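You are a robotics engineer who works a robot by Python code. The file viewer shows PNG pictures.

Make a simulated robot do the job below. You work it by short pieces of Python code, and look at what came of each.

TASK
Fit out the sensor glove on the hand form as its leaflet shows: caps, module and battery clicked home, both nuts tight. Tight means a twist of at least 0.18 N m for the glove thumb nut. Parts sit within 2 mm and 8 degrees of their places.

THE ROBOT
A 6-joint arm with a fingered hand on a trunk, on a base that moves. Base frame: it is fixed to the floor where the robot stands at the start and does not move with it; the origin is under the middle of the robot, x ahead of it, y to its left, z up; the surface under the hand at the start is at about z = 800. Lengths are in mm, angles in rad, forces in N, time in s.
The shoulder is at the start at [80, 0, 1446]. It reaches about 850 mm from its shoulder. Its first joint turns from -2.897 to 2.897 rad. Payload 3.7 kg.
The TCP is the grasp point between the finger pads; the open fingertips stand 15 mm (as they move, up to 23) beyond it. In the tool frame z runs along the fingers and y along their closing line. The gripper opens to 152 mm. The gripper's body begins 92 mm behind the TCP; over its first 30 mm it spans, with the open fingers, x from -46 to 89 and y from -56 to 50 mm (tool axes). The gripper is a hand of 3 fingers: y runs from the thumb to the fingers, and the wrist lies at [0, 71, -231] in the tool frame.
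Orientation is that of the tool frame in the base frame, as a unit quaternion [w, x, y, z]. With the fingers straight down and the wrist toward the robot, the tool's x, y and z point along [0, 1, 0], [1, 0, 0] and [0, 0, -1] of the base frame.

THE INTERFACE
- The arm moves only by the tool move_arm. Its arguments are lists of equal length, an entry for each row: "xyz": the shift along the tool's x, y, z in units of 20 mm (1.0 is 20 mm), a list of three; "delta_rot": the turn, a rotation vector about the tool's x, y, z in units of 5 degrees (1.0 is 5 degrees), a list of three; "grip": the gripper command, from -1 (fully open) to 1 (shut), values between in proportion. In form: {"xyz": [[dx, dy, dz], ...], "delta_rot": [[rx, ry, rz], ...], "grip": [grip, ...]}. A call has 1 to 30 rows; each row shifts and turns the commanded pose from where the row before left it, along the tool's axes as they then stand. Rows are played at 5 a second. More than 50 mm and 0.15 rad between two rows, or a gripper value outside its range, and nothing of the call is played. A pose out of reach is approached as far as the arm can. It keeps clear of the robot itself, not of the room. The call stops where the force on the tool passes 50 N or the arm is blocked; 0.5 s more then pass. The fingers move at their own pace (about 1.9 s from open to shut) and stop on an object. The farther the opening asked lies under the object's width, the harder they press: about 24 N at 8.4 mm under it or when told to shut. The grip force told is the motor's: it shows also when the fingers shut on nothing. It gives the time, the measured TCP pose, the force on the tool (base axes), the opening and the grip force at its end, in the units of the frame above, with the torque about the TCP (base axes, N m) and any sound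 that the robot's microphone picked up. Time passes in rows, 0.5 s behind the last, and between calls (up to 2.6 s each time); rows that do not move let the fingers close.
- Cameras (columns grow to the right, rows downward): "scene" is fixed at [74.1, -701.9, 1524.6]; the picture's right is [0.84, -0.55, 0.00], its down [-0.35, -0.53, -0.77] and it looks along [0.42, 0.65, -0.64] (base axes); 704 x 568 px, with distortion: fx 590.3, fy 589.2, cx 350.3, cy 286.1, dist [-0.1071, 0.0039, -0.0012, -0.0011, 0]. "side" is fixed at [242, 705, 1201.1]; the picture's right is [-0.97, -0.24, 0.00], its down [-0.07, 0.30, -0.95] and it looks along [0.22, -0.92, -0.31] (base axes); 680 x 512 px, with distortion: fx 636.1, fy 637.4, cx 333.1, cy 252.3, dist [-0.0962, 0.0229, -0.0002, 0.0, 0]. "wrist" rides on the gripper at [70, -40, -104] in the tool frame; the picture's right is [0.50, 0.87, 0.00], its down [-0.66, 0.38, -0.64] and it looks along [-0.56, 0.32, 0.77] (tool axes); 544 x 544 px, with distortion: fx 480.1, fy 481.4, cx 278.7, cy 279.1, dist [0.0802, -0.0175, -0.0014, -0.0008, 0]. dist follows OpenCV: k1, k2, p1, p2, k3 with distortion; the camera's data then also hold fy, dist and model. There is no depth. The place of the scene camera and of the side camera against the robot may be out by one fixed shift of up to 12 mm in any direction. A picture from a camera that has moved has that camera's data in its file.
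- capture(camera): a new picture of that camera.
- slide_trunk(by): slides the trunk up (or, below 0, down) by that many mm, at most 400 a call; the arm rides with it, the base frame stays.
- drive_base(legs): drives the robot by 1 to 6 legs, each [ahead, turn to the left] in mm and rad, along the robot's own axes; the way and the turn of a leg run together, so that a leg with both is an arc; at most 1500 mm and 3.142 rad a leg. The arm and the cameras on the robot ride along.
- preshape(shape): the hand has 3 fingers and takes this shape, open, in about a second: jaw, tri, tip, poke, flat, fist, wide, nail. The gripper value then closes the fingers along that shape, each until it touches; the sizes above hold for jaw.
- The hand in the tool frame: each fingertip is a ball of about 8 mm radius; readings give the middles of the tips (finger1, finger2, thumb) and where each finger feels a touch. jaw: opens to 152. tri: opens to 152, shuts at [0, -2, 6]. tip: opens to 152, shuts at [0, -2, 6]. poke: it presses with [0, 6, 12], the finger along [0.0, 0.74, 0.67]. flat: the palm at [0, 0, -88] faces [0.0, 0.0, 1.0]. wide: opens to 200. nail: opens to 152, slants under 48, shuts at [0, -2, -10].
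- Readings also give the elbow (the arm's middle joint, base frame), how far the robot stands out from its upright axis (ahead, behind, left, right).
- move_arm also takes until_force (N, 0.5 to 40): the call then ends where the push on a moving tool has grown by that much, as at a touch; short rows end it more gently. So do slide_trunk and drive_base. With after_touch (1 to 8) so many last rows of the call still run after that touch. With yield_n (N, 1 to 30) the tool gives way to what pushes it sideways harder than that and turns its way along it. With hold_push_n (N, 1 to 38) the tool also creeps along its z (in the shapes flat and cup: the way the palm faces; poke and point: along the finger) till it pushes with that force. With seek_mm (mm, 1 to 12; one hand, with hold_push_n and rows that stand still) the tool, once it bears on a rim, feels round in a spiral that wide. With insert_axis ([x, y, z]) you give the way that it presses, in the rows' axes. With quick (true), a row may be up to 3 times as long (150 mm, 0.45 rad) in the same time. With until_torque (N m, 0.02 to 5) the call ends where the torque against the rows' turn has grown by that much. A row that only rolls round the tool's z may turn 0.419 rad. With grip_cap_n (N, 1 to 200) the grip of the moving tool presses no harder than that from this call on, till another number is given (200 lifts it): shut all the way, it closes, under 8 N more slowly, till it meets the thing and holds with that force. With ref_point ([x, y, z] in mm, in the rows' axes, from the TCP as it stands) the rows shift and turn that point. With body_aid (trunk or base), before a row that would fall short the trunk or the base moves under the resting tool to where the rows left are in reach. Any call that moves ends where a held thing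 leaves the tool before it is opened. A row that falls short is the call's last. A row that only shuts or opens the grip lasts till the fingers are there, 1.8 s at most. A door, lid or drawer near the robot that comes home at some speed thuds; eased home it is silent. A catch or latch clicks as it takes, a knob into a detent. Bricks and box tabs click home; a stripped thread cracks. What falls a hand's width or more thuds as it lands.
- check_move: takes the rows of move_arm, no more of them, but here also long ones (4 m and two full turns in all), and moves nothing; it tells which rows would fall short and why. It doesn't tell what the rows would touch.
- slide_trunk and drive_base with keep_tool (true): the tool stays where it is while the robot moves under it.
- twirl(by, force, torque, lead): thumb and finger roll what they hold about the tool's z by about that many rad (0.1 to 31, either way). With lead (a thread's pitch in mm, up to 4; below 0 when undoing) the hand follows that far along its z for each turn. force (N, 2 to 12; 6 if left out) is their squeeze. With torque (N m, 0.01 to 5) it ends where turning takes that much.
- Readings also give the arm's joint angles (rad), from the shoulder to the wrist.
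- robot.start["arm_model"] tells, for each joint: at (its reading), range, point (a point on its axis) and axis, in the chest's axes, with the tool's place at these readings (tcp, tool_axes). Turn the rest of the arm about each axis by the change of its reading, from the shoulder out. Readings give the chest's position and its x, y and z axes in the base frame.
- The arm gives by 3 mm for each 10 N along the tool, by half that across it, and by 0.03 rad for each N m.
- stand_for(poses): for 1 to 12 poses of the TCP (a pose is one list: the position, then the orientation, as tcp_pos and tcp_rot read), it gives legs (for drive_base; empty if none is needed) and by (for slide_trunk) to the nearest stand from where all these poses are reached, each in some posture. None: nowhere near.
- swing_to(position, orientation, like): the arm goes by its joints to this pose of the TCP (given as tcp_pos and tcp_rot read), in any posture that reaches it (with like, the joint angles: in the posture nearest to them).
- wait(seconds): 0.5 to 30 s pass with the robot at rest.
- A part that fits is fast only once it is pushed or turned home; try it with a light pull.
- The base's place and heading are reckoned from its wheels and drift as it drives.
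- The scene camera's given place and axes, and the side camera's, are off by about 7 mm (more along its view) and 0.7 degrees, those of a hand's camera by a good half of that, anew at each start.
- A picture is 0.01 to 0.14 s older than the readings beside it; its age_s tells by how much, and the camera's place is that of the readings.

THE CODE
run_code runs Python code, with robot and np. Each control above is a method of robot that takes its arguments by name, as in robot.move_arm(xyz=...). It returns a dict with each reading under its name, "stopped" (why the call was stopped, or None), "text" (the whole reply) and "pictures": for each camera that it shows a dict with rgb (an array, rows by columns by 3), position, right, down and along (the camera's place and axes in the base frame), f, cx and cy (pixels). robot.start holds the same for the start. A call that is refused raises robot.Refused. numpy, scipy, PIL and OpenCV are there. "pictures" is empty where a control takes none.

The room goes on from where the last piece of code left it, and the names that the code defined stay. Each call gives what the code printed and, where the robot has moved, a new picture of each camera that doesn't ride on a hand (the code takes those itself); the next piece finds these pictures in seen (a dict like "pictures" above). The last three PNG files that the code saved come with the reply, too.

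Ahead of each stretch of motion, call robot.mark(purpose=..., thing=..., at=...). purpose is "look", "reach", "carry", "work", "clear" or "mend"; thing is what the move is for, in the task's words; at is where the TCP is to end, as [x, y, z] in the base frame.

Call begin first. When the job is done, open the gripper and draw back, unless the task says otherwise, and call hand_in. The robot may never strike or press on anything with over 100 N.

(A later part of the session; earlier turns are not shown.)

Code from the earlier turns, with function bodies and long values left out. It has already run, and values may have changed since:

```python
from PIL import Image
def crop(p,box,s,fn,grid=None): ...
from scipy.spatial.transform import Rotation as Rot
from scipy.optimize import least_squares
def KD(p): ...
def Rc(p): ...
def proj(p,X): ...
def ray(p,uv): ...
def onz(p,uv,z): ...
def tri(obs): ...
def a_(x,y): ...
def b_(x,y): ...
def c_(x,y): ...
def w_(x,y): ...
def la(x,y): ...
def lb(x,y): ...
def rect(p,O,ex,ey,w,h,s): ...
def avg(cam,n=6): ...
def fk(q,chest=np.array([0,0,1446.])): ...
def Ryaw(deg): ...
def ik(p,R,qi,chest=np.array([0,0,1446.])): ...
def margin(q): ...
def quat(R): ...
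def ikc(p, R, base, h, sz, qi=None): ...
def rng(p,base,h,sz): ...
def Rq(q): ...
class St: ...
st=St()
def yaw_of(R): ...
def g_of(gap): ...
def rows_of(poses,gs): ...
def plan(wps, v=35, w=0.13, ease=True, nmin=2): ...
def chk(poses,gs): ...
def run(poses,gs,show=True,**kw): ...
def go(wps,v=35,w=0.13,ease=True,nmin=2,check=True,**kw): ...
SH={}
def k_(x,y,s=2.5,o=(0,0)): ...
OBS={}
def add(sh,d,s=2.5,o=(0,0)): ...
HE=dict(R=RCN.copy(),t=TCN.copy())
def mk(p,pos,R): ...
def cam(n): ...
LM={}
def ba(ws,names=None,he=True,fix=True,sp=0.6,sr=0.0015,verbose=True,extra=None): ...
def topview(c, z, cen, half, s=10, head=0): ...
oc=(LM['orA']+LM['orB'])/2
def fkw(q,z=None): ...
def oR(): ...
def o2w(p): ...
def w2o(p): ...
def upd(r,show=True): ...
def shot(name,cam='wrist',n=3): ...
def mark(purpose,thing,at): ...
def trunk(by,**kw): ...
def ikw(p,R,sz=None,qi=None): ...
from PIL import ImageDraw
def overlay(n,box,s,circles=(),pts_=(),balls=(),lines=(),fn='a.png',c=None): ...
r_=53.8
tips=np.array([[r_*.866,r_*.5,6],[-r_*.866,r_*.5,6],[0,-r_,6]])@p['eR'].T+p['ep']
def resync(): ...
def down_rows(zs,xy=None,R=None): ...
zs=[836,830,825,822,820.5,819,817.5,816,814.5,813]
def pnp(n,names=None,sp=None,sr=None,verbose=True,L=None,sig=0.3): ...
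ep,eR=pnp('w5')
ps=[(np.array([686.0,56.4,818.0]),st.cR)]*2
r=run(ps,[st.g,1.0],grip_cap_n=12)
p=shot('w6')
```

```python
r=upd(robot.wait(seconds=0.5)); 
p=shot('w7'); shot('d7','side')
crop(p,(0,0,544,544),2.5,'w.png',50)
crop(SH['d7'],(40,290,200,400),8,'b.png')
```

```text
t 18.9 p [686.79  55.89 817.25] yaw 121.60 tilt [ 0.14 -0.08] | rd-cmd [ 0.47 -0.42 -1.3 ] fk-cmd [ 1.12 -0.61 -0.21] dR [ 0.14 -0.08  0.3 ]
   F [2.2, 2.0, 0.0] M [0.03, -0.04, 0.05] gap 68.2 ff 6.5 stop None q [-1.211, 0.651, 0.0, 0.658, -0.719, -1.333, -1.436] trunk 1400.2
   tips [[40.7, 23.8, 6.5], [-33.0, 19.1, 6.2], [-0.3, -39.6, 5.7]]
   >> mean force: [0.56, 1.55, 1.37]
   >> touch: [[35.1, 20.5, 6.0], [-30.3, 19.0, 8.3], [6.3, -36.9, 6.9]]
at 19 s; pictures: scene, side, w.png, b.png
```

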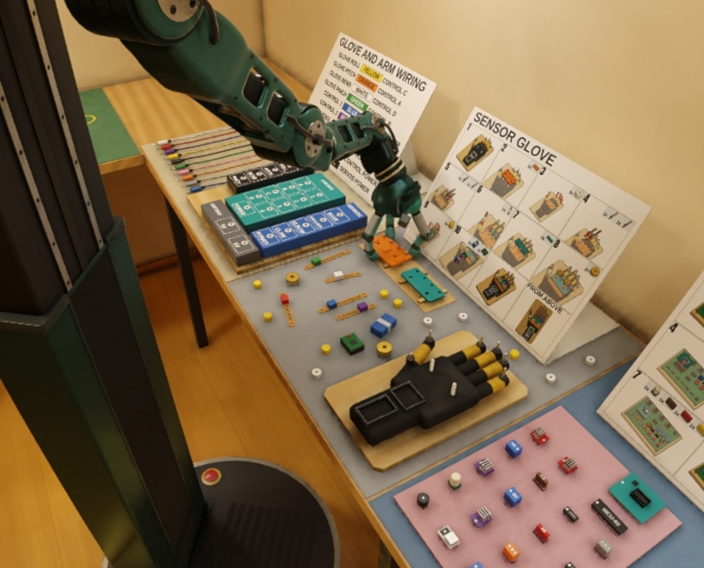

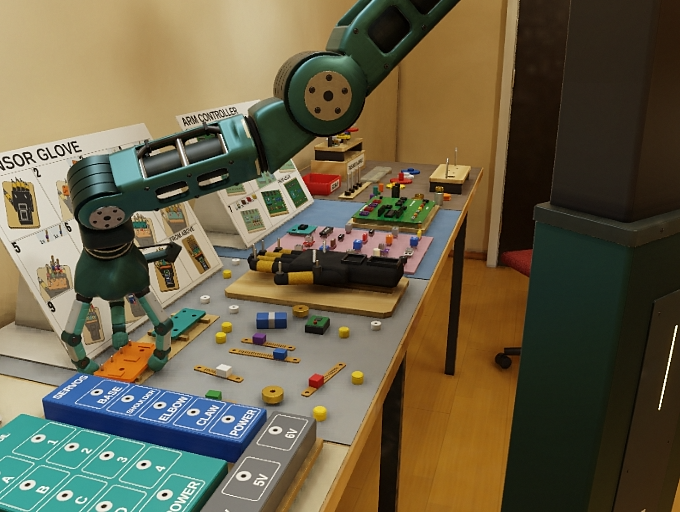

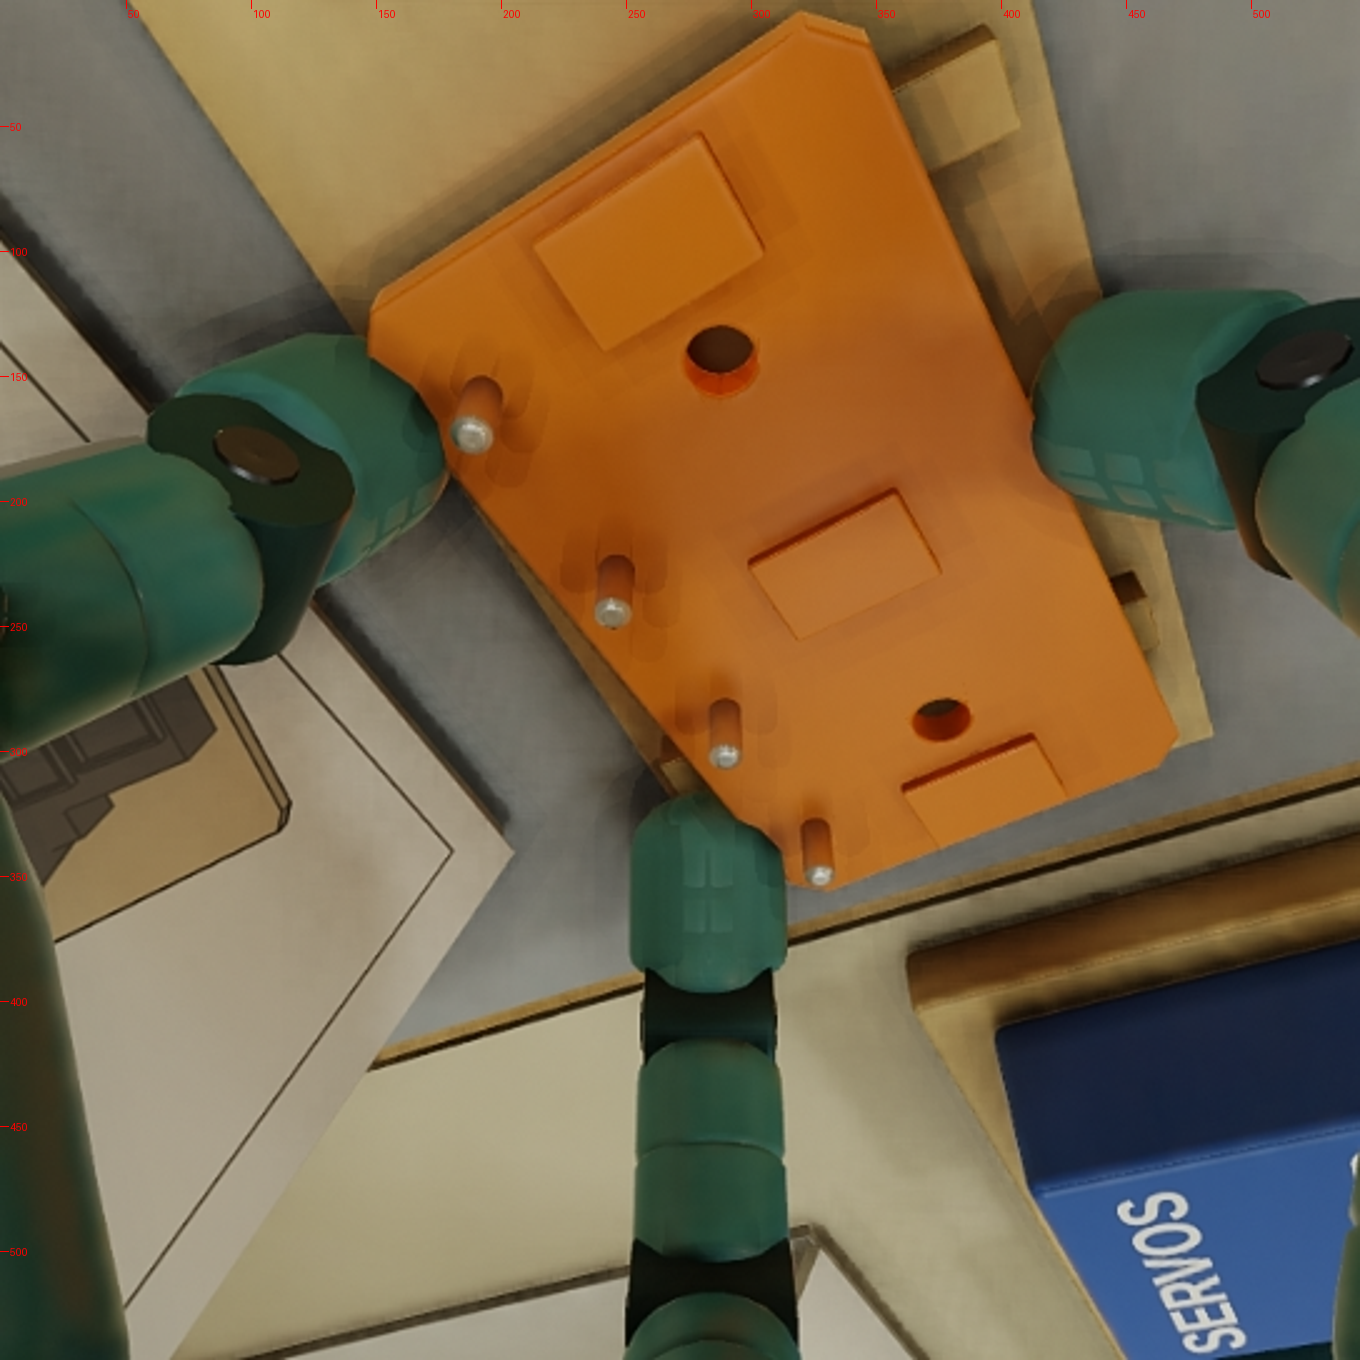

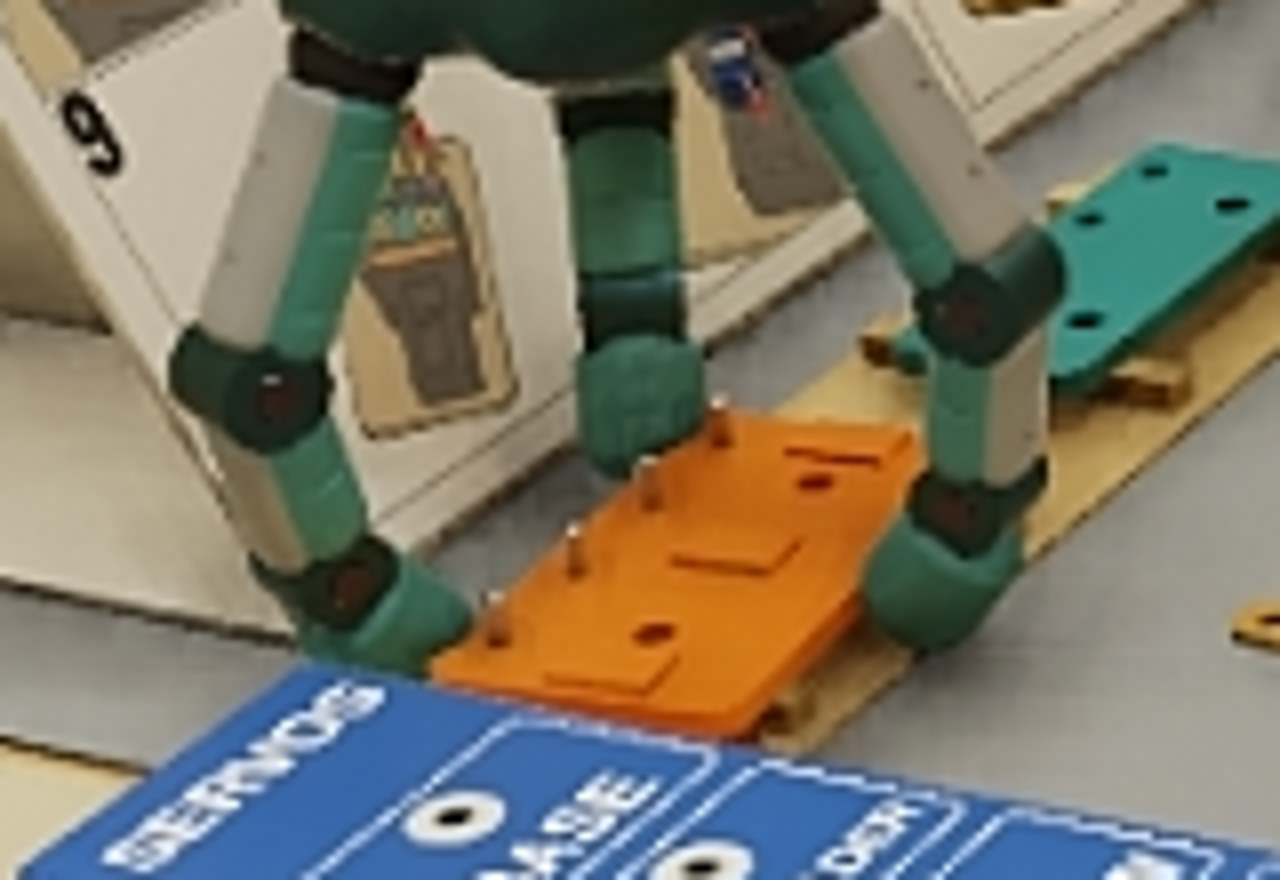

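```python
def stack(cam_,n=12):
    ps=[robot.capture(camera=cam_)['pictures'][cam_] for i in range(n)]
    p=dict(ps[-1]); p['rgb']=np.mean([q['rgb'].astype(float) for q in ps],0).round().astype(np.uint8); p['cam']=cam_; return p
SH['sA']=stack('scene'); SH['dA']=stack('side')
crop(SH['sA'],(400,322,520,402),12,'a.png',10)
crop(SH['dA'],(240,232,360,282),12,'b.png',10)
crop(SH['w0'],(20,370,250,540),6,'c.png',10)
```

```text
at 19 s; pictures: a.png, b.png, c.png
```

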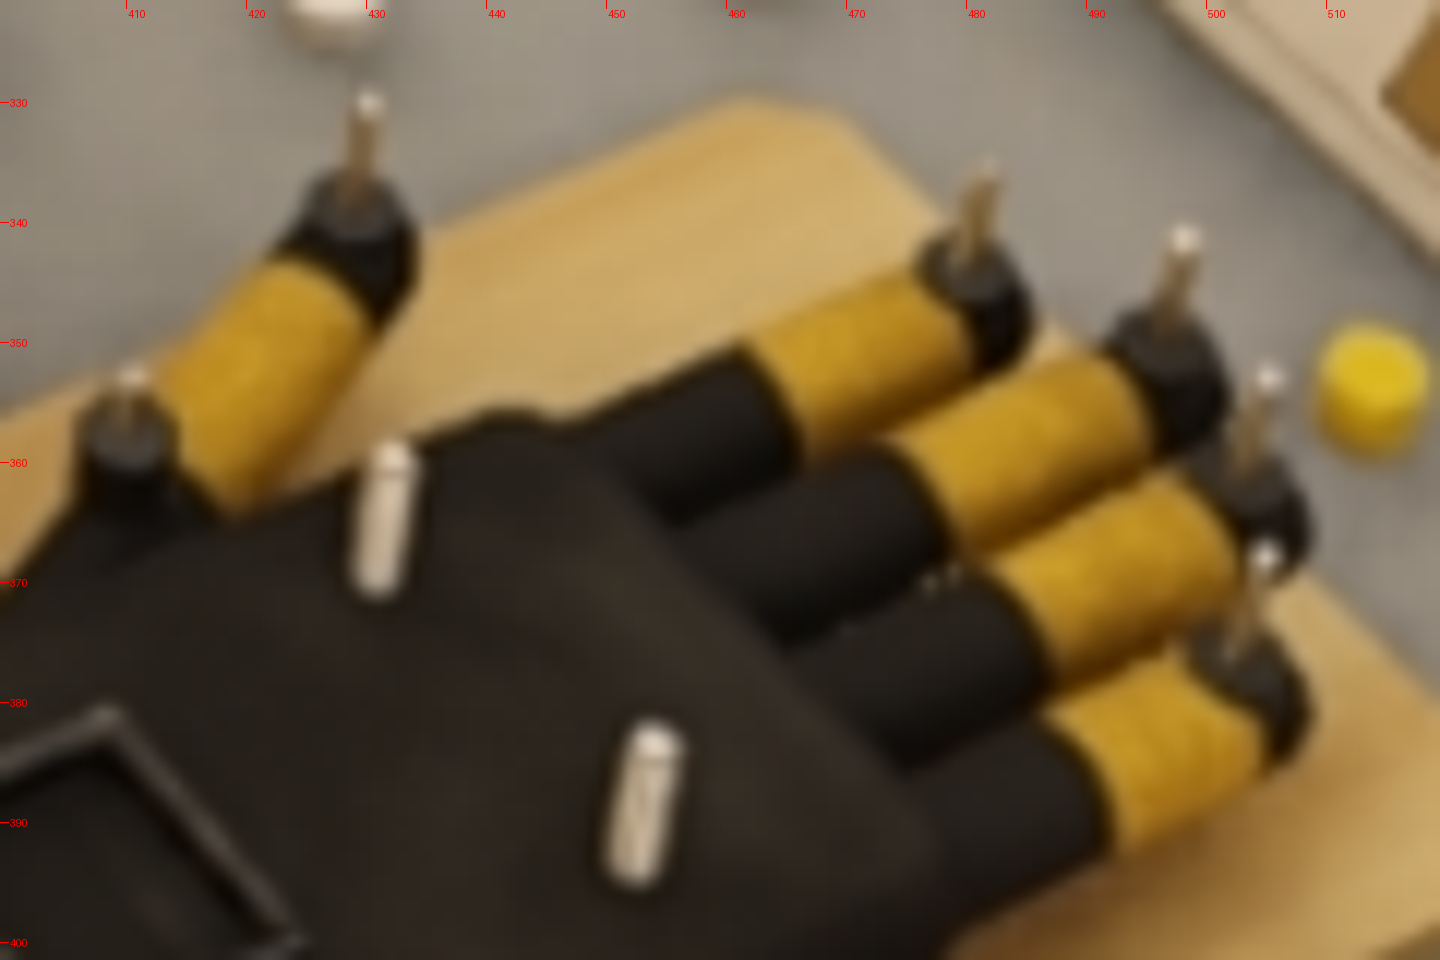

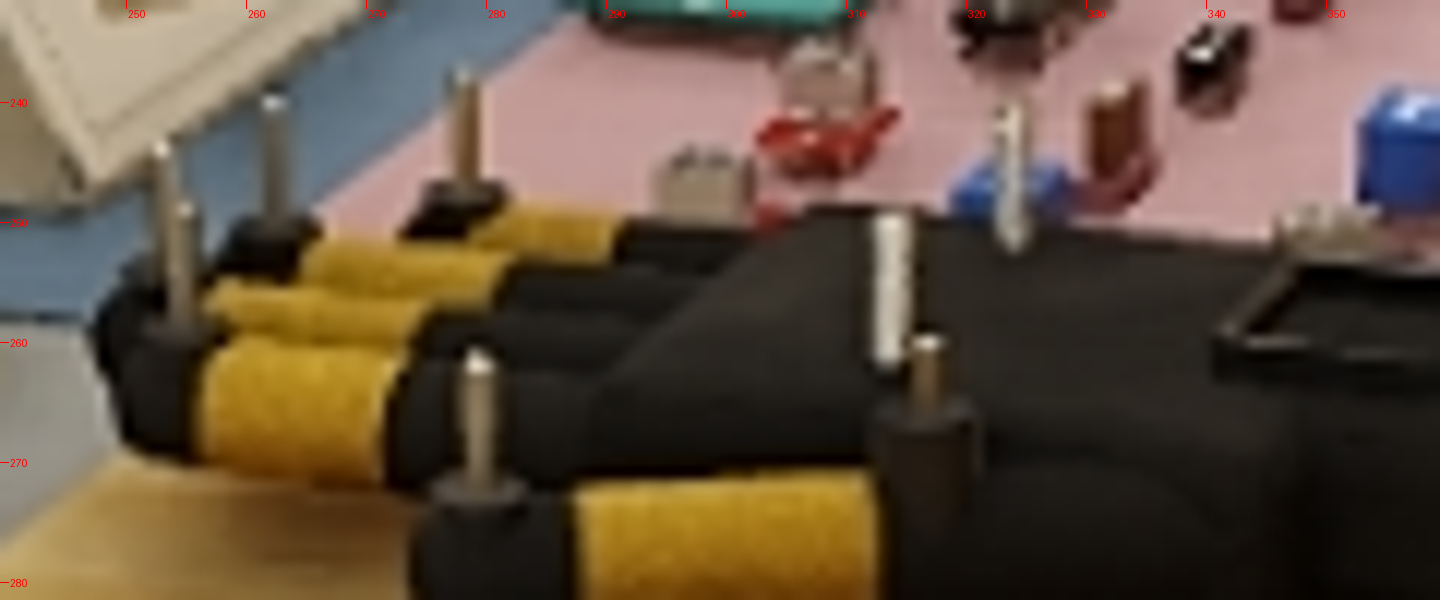

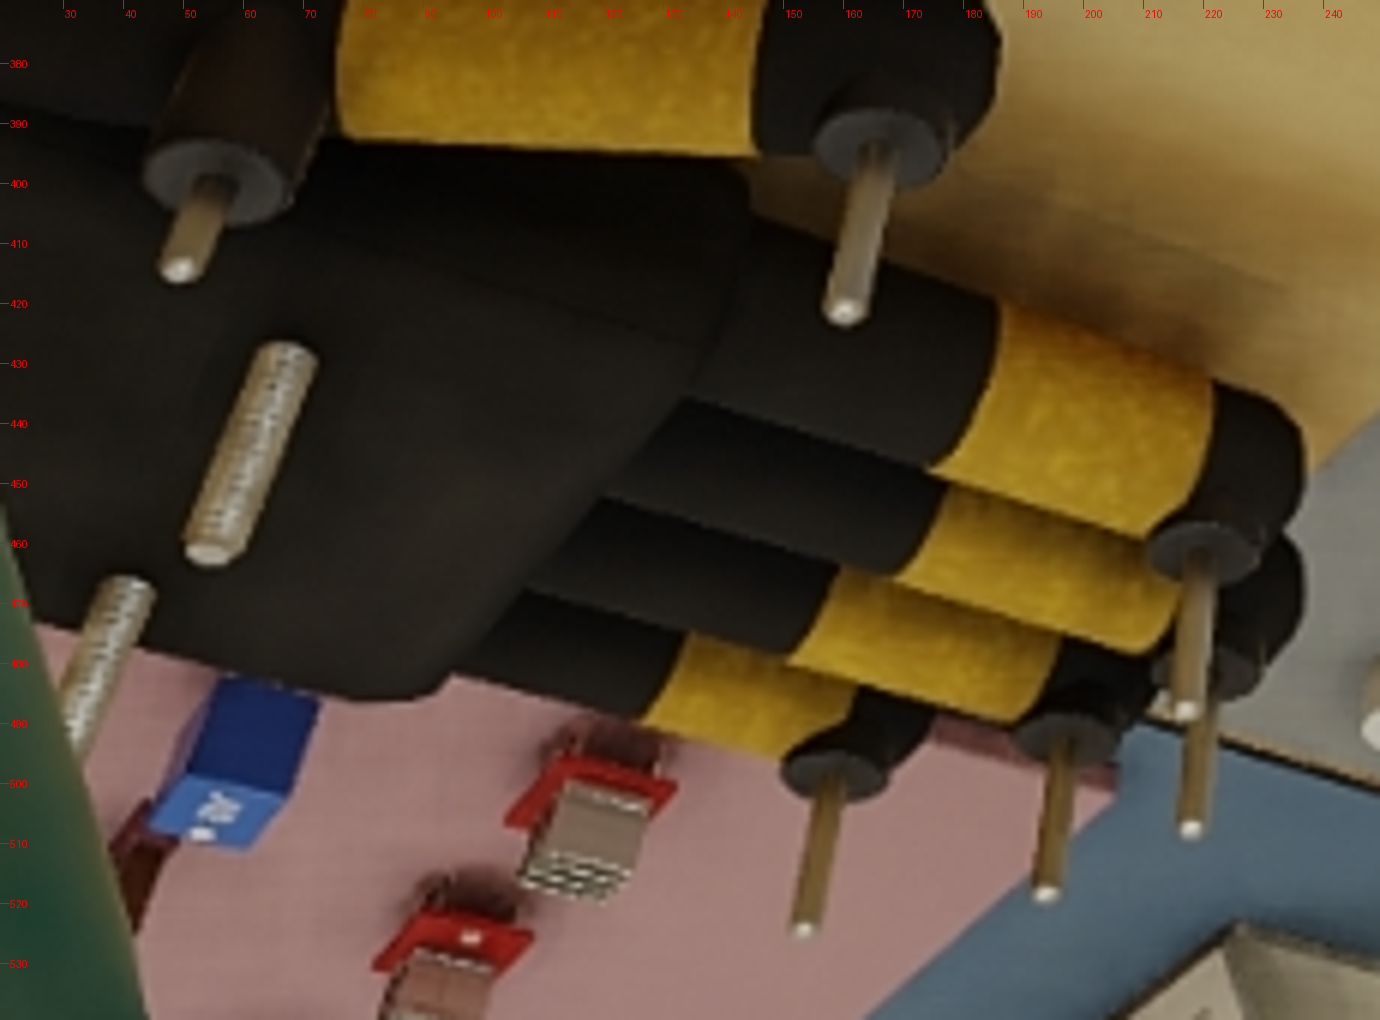

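```python
add('s0',dict(thumbtip=(370,103),thumbbase=(132,378),f1=(988,166),f2=(1186,238),f3=(1269,377),f4=(1266,555),studA=(394,455),studB=(657,739),studAf=(376,580),studBf=(633,866),
   thumbtipf=(357,203),f1f=(970,271),f2f=(1167,343),f3f=(1247,487),f4f=(1241,662),thumbbasef=(127,429)),12,(400,322))
add('d0',dict(thumbtip=(479,357),thumbbase=(929,341),f1=(184,208),f2=(162,146),f3=(274,101),f4=(464,73),studA=(893,217),studB=(1012,98),studAf=(890,361),studBf=(1013,247),
   thumbtipf=(482,489),f1f=(185,332),f3f=(277,225),f4f=(467,191),thumbbasef=(928,411)),12,(240,232))
add('w0',dict(thumbtip=(845,312),thumbbase=(179,270),f1=(1185,711),f2=(1191,829),f3=(1046,894),f4=(804,931),studA=(208,552),studAf=(288,360),studBf=(130,590),
   thumbtipf=(880,148),f1f=(1204,551),f2f=(1208,679),f3f=(1064,738),f4f=(834,776),thumbbasef=(217,183)),6,(20,370))
res=ba(['w0','w1','w2','w3','w4'])
for k in ['thumbtip','thumbtipf','thumbbase','thumbbasef','f1','f1f','f2','f2f','f3','f3f','f4','f4f','studA','studAf','studB','studBf']: print(k,LM[k])
d=(LM['studA']+LM['studAf']-LM['studB']-LM['studBf'])/2; print(d,np.linalg.norm(d),np.degrees(np.arctan2(d[1],d[0]))-90)
```

```text
HE t [  70.65  -40.68 -105.12] +- [0.64 0.67 2.76] rot [-0.   -0.21  0.03] +- [0.12 0.17 0.19]
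scene [ 6.86 -2.74 -5.86] [-0.77 -0.16  0.12]
side [ 4.25  3.27 -4.34] [-0.48  0.61  0.09]
w0 [536.34 -40.14 923.72] [ 0.24 -0.04  0.52] [0.02 0.01 0.  ]
w1 [550.15 -20.35 929.59] [-0.45 -0.15 -0.21] [-0.02 -0.02 -0.01]
w2 [592.6   24.24 900.07] [ 0.1   0.24 -0.33] [ 0.01  0.04 -0.02]
w3 [587.84  21.41 899.53] [ 3.44 -6.09 -0.67] [-0.04 -0.07 -0.93]
w4 [685.5   55.83 841.27] [0.03 0.09 0.23] [ 0.   -0.08  0.07]
d0 rms 0.17 []
s0 rms 0.14 []
w0 rms 0.16 []
w1 rms 0.24 []
w2 rms 0.14 []
w3 rms 0.11 []
w4 rms 0.14 []
thumbtip [ 557.06 -215.7   866.72]
thumbtipf [ 556.89 -215.67  847.9 ]
thumbbase [ 500.49 -238.5   866.81]
thumbbasef [ 500.48 -238.48  857.17]
f1 [ 618.61 -269.4   866.88]
f1f [ 619.06 -269.9   847.52]
f2 [ 631.   -293.76  867.28]
f2f [ 631.51 -294.74  848.62]
f3 [ 622.76 -317.77  867.14]
f3f [ 622.72 -318.94  847.68]
f4 [ 600.34 -340.14  867.45]
f4f [ 600.32 -340.86  848.34]
studA [ 514.34 -272.22  874.38]
studAf [ 514.62 -272.95  852.52]
studB [ 511.46 -325.94  875.32]
studBf [ 511.22 -326.61  852.84]
[ 3.14 53.69 -0.63] 53.78455500379636 -3.3477158371290017
at 19 s; pictures: none, as the robot has not moved
```

```python
def toolcam(n): return mk(SH[n],HE['t'],HE['R'])
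def held(n,model,obs,T0_,s=2.5,o=(0,0),st_=3.0,sr_=0.05,sig=0.3,sz=None,verbose=True):
    # pose (R,t) of a held part in the tool frame
    R0,t0=T0_; ks=[k for k in obs if k in model]; X=np.array([model[k] for k in ks],float); U=np.array([k_(*obs[k],s,o) for k in ks]); c=toolcam(n)
    def g(x): return Rot.from_rotvec(x[3:]/50).as_matrix()@R0, t0+x[:3]
    def f(x):
        R,t=g(x); return np.r_[(proj(c,X@R.T+t)-U).ravel()/sig,x[:2]/st_,x[2]/(sz or st_),x[3:5]/50/sr_,x[5]/50/0.3]
    r=least_squares(f,np.zeros(6),method='lm'); R,t=g(r.x); sd=np.sqrt(np.diag(np.linalg.inv(r.jac.T@r.jac)))
    if verbose: print('held t',t,'+-',sd[:3],'drot',np.degrees(r.x[3:]/50),'+-',np.degrees(sd[3:]/50),'res',(proj(c,X@R.T+t)-U).round(1).tolist())
    return R,t
def Rz(d): return Rot.from_euler('z',d,degrees=True).as_matrix()
OM=dict(A=(0,27,0),B=(0,-27,0),p1=(21.8,36,8.4),p2=(21.8,12,8.4),p3=(21.8,-12,8.4),p4=(21.8,-36,8.4))
print([Rz(1.3).T@(LM[k]-(LM['orA']+LM['orB'])/2) for k in ['orA','orB','op1','op2','op3','op4']])
T0_=(st.R.T@Rz(1.3),st.R.T@(oc-st.p))
Hp=held('w7',OM,dict(A=(941,719),B=(720,361),p1=(819,875),p2=(725,755),p3=(612,613),p4=(472,435)),T0_)
def tool_for(H,Rw,pw):
    R=Rw@H[0].T; return np.array(pw)-R@H[1],R
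SC=(LM['studA']+LM['studB']+LM['studAf']+LM['studBf'])/4; GH=-3.3
tp,tR=tool_for(Hp,Rz(GH),np.r_[SC[:2],874.8+4+10]); print(tp,yaw_of(tR),np.degrees(Rot.from_matrix(tR@Ryaw(yaw_of(tR)).T).as_rotvec()))
Rh=Ryaw(yaw_of(tR))
ps,gs=plan([(st.cp+[0,0,14],st.cR,1),(st.cp+[-12,-12,55],st.cR,1),((590,-160,925),Ryaw(119),1),(tp+[5,14,18],Rh,1),(tp,Rh,1)],v=32)
print(len(ps),chk(ps,gs))
```

```text
[array([ 0.13, 26.97, -0.17]), array([ -0.13, -26.97,   0.17]), array([21.89, 36.06,  7.94]), array([22.05, 12.17,  7.57]), array([ 22.15, -11.85,   7.85]), array([ 21.94, -35.75,   8.26])]
held t [14.54  9.5   6.07] +- [0.15 0.09 0.26] drot [ 0.22  0.54 -0.81] +- [0.27 0.32 0.11] res [[-0.4, 0.3], [-0.0, 0.1], [0.1, -0.4], [0.3, 0.3], [0.3, -0.0], [-0.3, -0.3]]
[ 530.1  -301.6   894.99] 116.18923586397122 [ 0.58 -0.48 -0.  ]
17 every row is in reach
fingertips at the last pose, as now bent (base frame): [[483.0, -295.0, 889.0], [552.0, -264.0, 889.0], [549.0, -333.0, 890.0]]
at 19 s; pictures: scene, side
```

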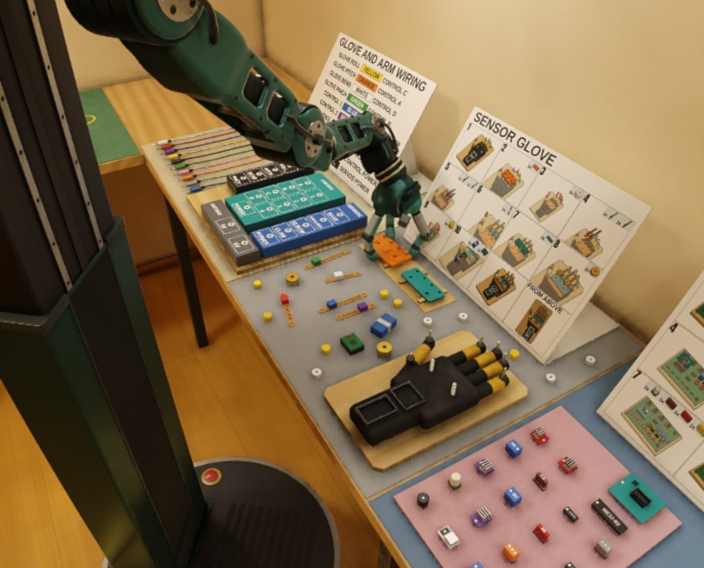

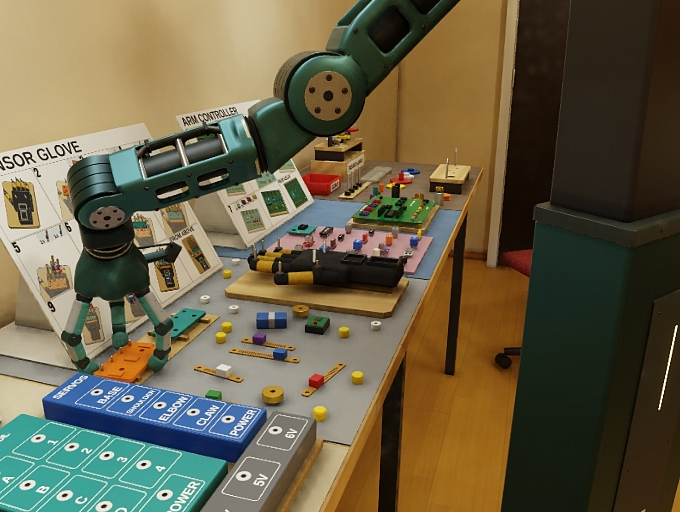

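```python
def carry(wps,lift=(3,8,15),**kw):
    # slow straight lift first, then a smooth path
    p0,R0,g0=st.cp.copy(),st.cR.copy(),st.g
    pre=[(p0+[0,0,h],R0) for h in lift]
    st.cp=pre[-1][0]
    v=kw.pop('v',32); w=kw.pop('w',0.13); dry=kw.pop('dry',False)
    ps,gs=plan(wps,v=v,w=w); st.cp=p0
    ps=pre+ps; gs=np.r_[[g0]*len(pre),gs]
    if len(ps)<=30:
        t=chk(ps,gs).split('\n')[0]
        if dry or not t.startswith('every'): print(len(ps),t); return None
    else:
        print('long path',len(ps)); 
        t=chk(ps[::-2][::-1],gs[::-2][::-1]).split('\n')[0]
        if dry or not t.startswith('every'): print(len(ps),t); return None
    return run(ps,gs,**kw)
mark('carry','orange base plate',[530,-301.6,869])
carry([(st.cp+[-10,-12,55],st.cR,1),((590,-160,922),Ryaw(119),1),(tp+[5,14,16],Rh,1),(tp,Rh,1)])
p=shot('w8'); shot('s8','scene',6); shot('d8','side',6)
crop(p,(0,0,544,544),2.5,'w.png',50)
```

```text
t 23.2 p [ 528.14 -302.05  894.73] yaw 116.37 tilt [-0.2  -0.16] | rd-cmd [-1.9  -0.03 -0.29] fk-cmd [-2.03 -0.87 -0.23] dR [-0.2  -0.16  0.19]
   F [-0.3, -0.7, 0.1] M [0.0, -0.02, 0.02] gap 57.5 ff 11.9 stop None q [-0.276, 0.014, 0.0, 1.941, -0.421, -1.389, -2.513] trunk 1400.2
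   tips [[40.7, 23.8, 6.5], [-23.5, 14.4, 3.8], [0.4, -29.8, 3.9]]
   >> touch: [[35.3, 21.4, 6.7], [-22.4, 17.3, 7.7], [4.2, -31.0, 11.7]]
at 23 s; pictures: scene, side, w.png
```

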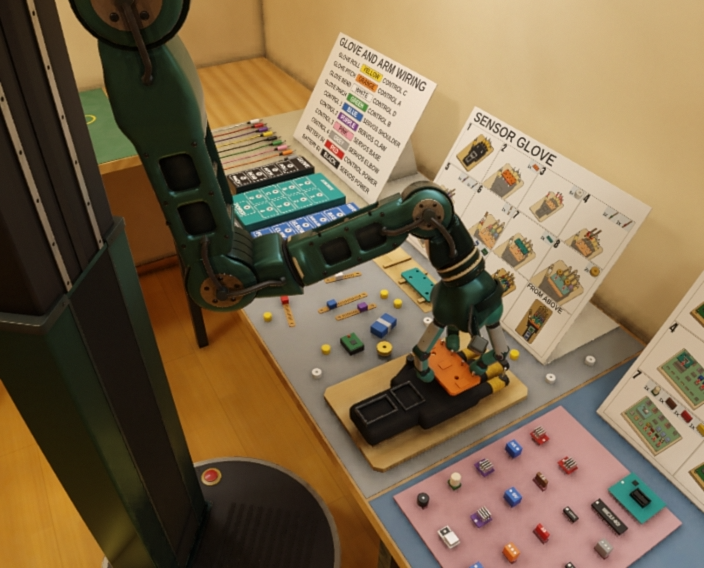

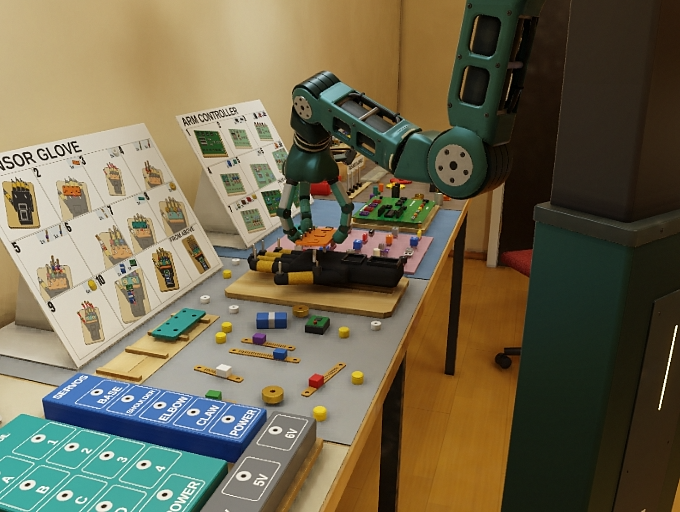

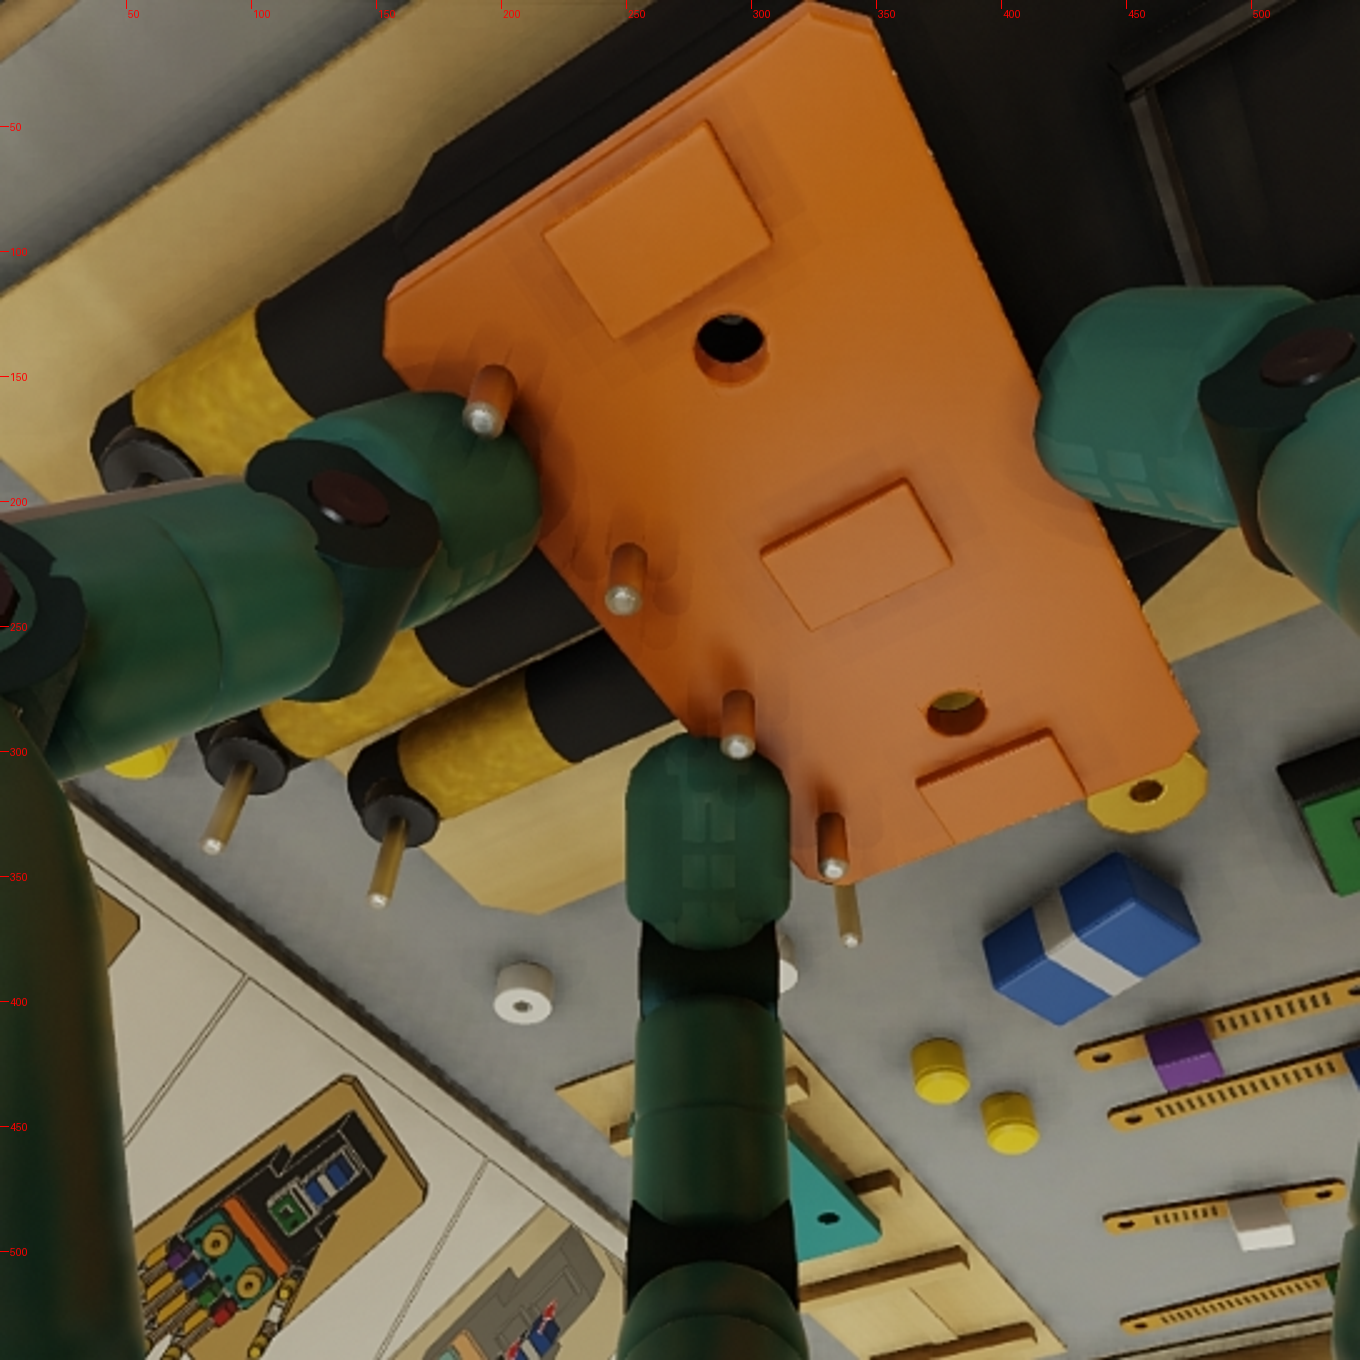

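```python
OM=dict(A=(0,27,0),B=(0,-27,0),p1=(22,36,8.1),p2=(22,12,8.1),p3=(22,-12,8.1),p4=(22,-36,8.1))
Hp0=Hp
Hp=held('w8',OM,dict(A=(957,712),B=(731,350),p1=(833,867),p2=(738,746),p3=(624,599),p4=(482,420)),Hp0,sr_=0.1)
add('w8',dict(f1=(379,899),f2=(212,845),thumbtip=(851,939),f1f=(400,817),f2f=(246,764),sp2=(522,1005),nut1=(1146,791),purR=(1102,1056),blueR=(1133,1118),whR=(1126,1223),whL=(1324,1193),grR=(1141,1324),tealA=(828,1218),cap2=(941,1086),cap1=(1012,1137),mat3=(556,1087),lf4=(247,976),lf3=(487,1159)))
res=ba(['w0','w1','w2','w3','w4','w8'])
for k in ['thumbtip','f1','f2','studA','studB']: print(k,LM[k])
ep,eR=SH['w8']['ep'],SH['w8']['eR']
Rw=eR@Hp[0]; pw_=ep+eR@Hp[1]; print('plate',pw_,Rot.from_matrix(Rw).as_euler('xyz',degrees=True))
overlay('w8',(230,90,420,330),6,circles=[(LM['studA'],2.5),(LM['studB'],2.5),(pw_+Rw@OM['A'],3.5),(pw_+Rw@OM['B'],3.5)],fn='a.png')
crop(SH['d8'],(270,200,370,280),12,'b.png')
```

```text
held t [15.98 10.37  6.83] +- [0.15 0.09 0.26] drot [-1.92  0.25 -0.99] +- [0.28 0.34 0.11] res [[-0.2, 0.4], [-0.1, -0.4], [0.2, -0.2], [0.0, -0.3], [-0.1, 0.4], [0.2, 0.1]]
HE t [  70.28  -41.21 -105.35] +- [0.57 0.56 2.74] rot [ 0.09 -0.17  0.27] +- [0.09 0.12 0.13]
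scene [ 2.24 -2.34 -8.87] [-0.63 -0.26 -0.14]
side [ 6.39  4.1  -3.41] [-0.33  0.52 -0.16]
w0 [536.32 -40.21 923.21] [ 0.22 -0.11  0.01] [ 0.05  0.02 -0.08]
w1 [550.11 -20.25 929.47] [-0.49 -0.05 -0.33] [-0.02 -0.02 -0.02]
w2 [592.53  24.35 900.18] [ 0.03  0.35 -0.22] [0.03 0.02 0.  ]
w3 [587.68  21.49 899.57] [ 3.28 -6.01 -0.63] [ 0.01 -0.13 -0.91]
w4 [685.29  55.71 841.17] [-0.18 -0.04  0.13] [ 0.02 -0.08  0.07]
w8 [ 528.74 -302.32  896.29] [ 0.6  -0.28  1.56] [-0.02  0.04  0.12]
d0 rms 0.17 []
s0 rms 0.14 []
w0 rms 0.23 []
w1 rms 0.27 []
w2 rms 0.14 []
w3 rms 0.11 []
w4 rms 0.16 []
w8 rms 0.22 []
thumbtip [ 555.72 -215.67  865.77]
f1 [ 617.14 -269.67  865.86]
f2 [ 629.7  -294.5   866.11]
studA [ 512.88 -272.12  873.14]
studB [ 509.75 -325.84  873.96]
plate [ 509.82 -300.19  889.42] [ 0.74  1.47 -1.99]
at 23 s; pictures: a.png, b.png
```

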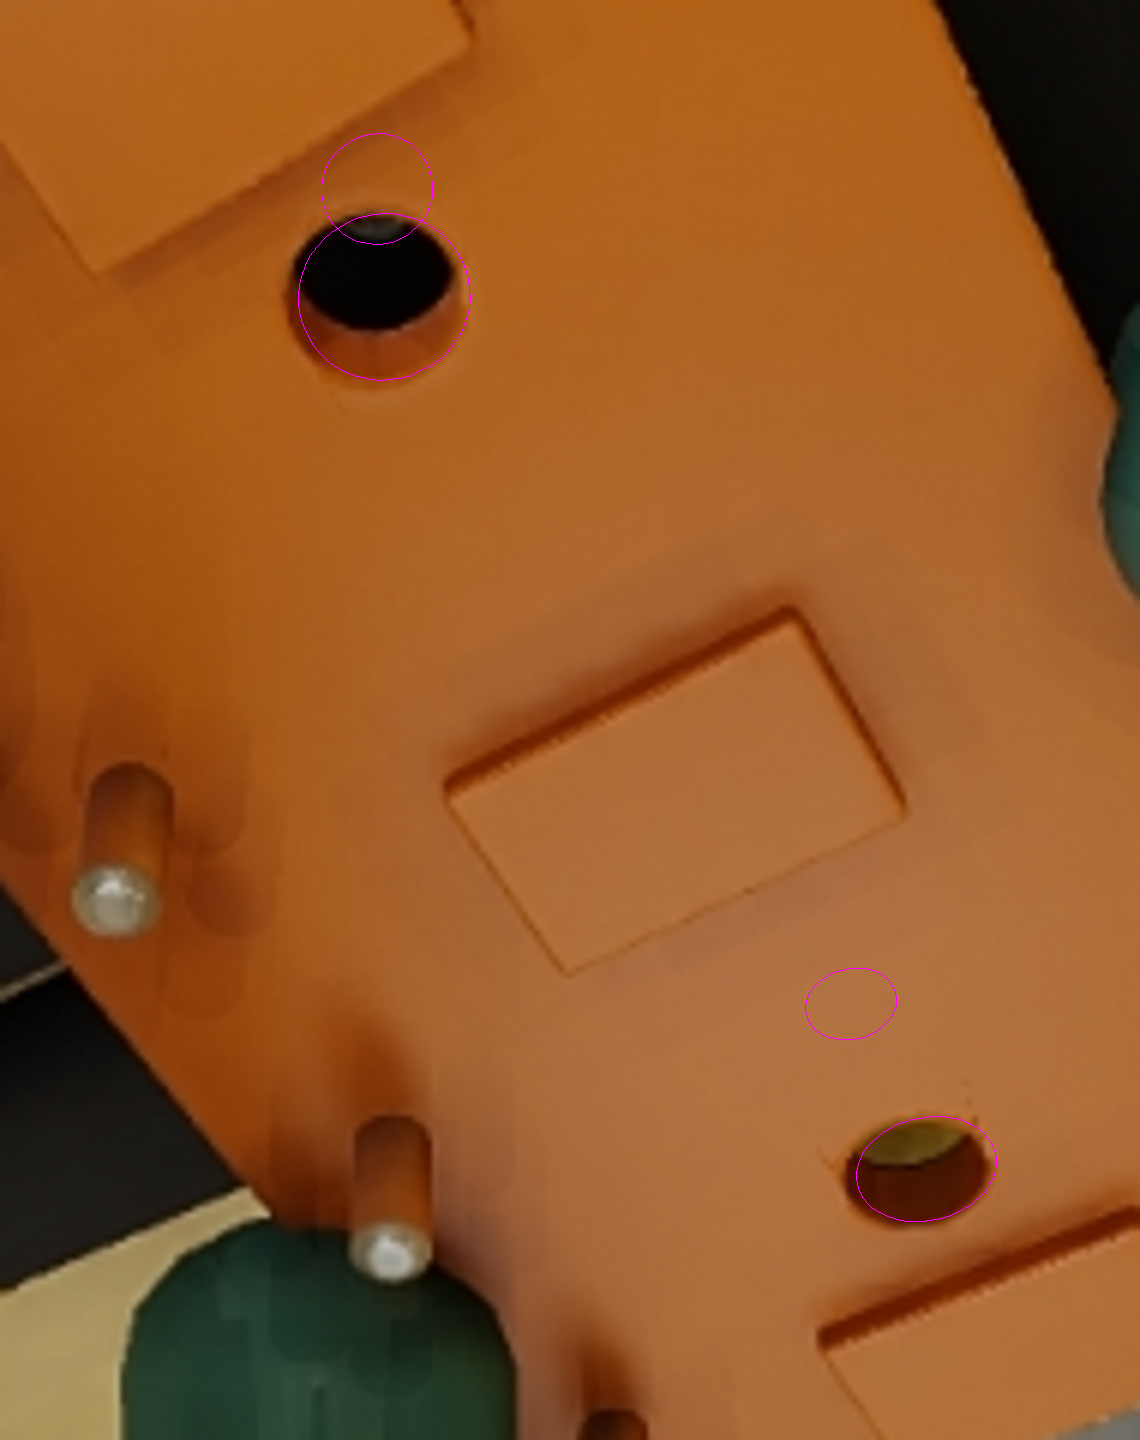

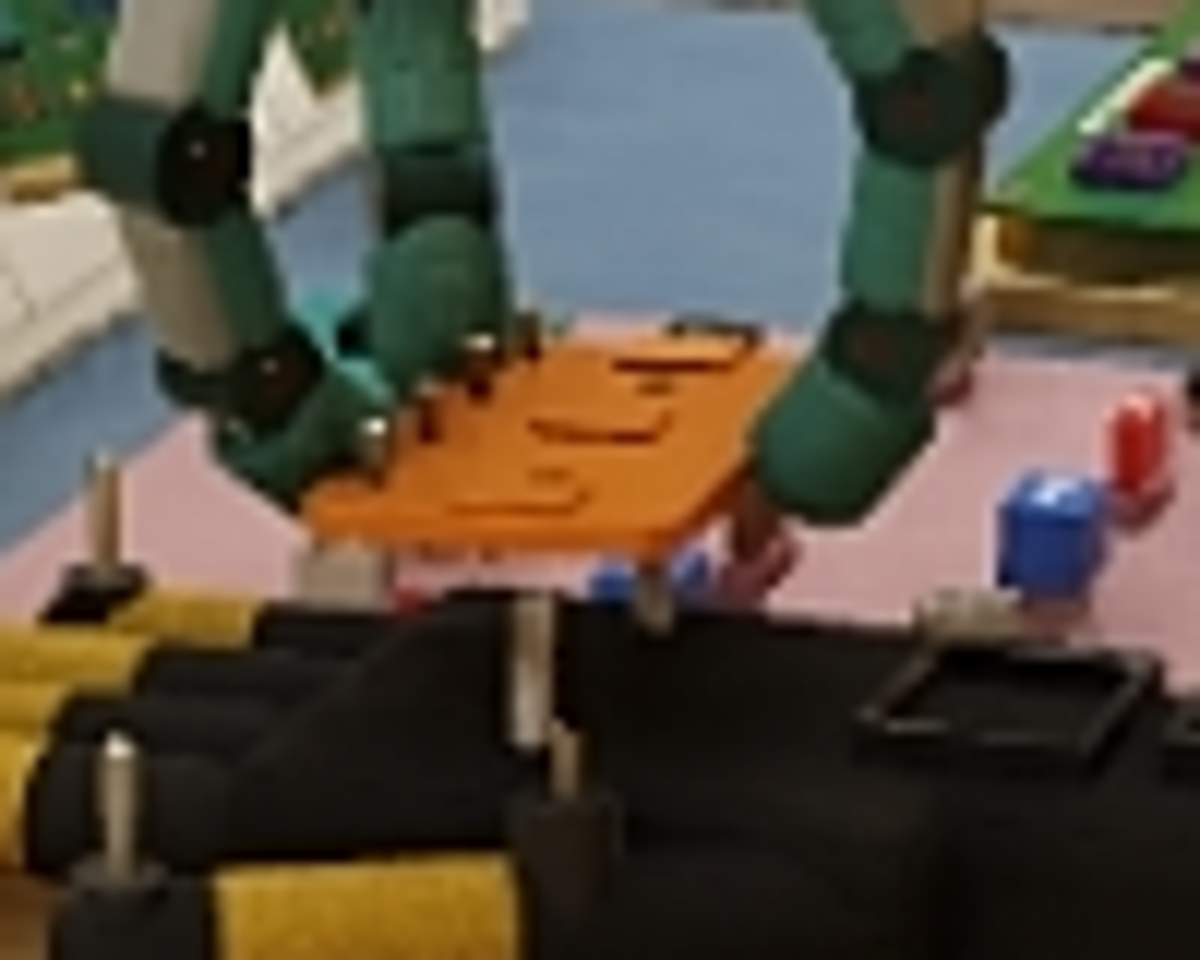

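```python
Hp=held('w8',OM,dict(A=(957,712),B=(731,350),p1=(833,867),p2=(738,746),p3=(624,599),p4=(482,420)),Hp0,sr_=0.1)
Rw=eR@Hp[0]; pw_=ep+eR@Hp[1]; print('plate',pw_,Rot.from_matrix(Rw).as_euler('xyz',degrees=True))
SC=(LM['studA']+LM['studB'])/2; d=LM['studA']-LM['studB']; GH=np.degrees(np.arctan2(d[1],d[0]))-90; print(SC,GH)
def setcur(n):
    # take the pose seen in shot n as the present commanded pose
    st.cp=SH[n]['ep'].copy(); st.cR=SH[n]['eR'].copy()
setcur('w8')
tp,tR=tool_for(Hp,Rz(GH),np.r_[SC[:2],SC[2]+4+1.5]); print(tp,yaw_of(tR),np.degrees(Rot.from_matrix(tR@Ryaw(yaw_of(tR)).T).as_rotvec()))
go([(tp,tR,1)],v=6,ease=False)
p=shot('w9'); shot('d9','side',6)
crop(p,(0,0,544,544),2.5,'w.png',50)
```

```text
held t [15.81  9.91  6.67] +- [0.15 0.09 0.26] drot [-2.03  0.42 -0.83] +- [0.28 0.34 0.11] res [[-0.2, 0.4], [-0.1, -0.4], [0.2, -0.2], [0.0, -0.3], [-0.1, 0.4], [0.2, 0.1]]
plate [ 510.19 -300.53  889.58] [ 0.76  1.67 -2.15]
[ 511.32 -298.98  873.55] -3.3343299062399154
[ 529.63 -301.06  886.32] 115.29716066402567 [-1.07 -1.74  0.02]
t 24.1 p [ 528.81 -300.94  883.76] yaw 115.08 tilt [-0.87 -1.95] | rd-cmd [-0.91  0.32 -2.72] fk-cmd [-0.73 -0.09 -2.4 ] dR [ 0.21 -0.21 -0.21]
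   F [-0.8, -0.2, 0.5] M [-0.01, -0.04, -0.02] gap 57.5 ff 12.0 stop None q [-0.284, -0.014, 0.0, 1.923, -0.443, -1.328, -2.45] trunk 1400.2
   tips [[40.7, 23.8, 6.5], [-23.5, 14.4, 3.8], [0.4, -29.8, 3.9]]
   >> touch: [[36.6, 20.6, 5.8], [-21.4, 17.4, 7.8], [4.2, -31.0, 10.9]]
at 24 s; pictures: scene, side, w.png
```

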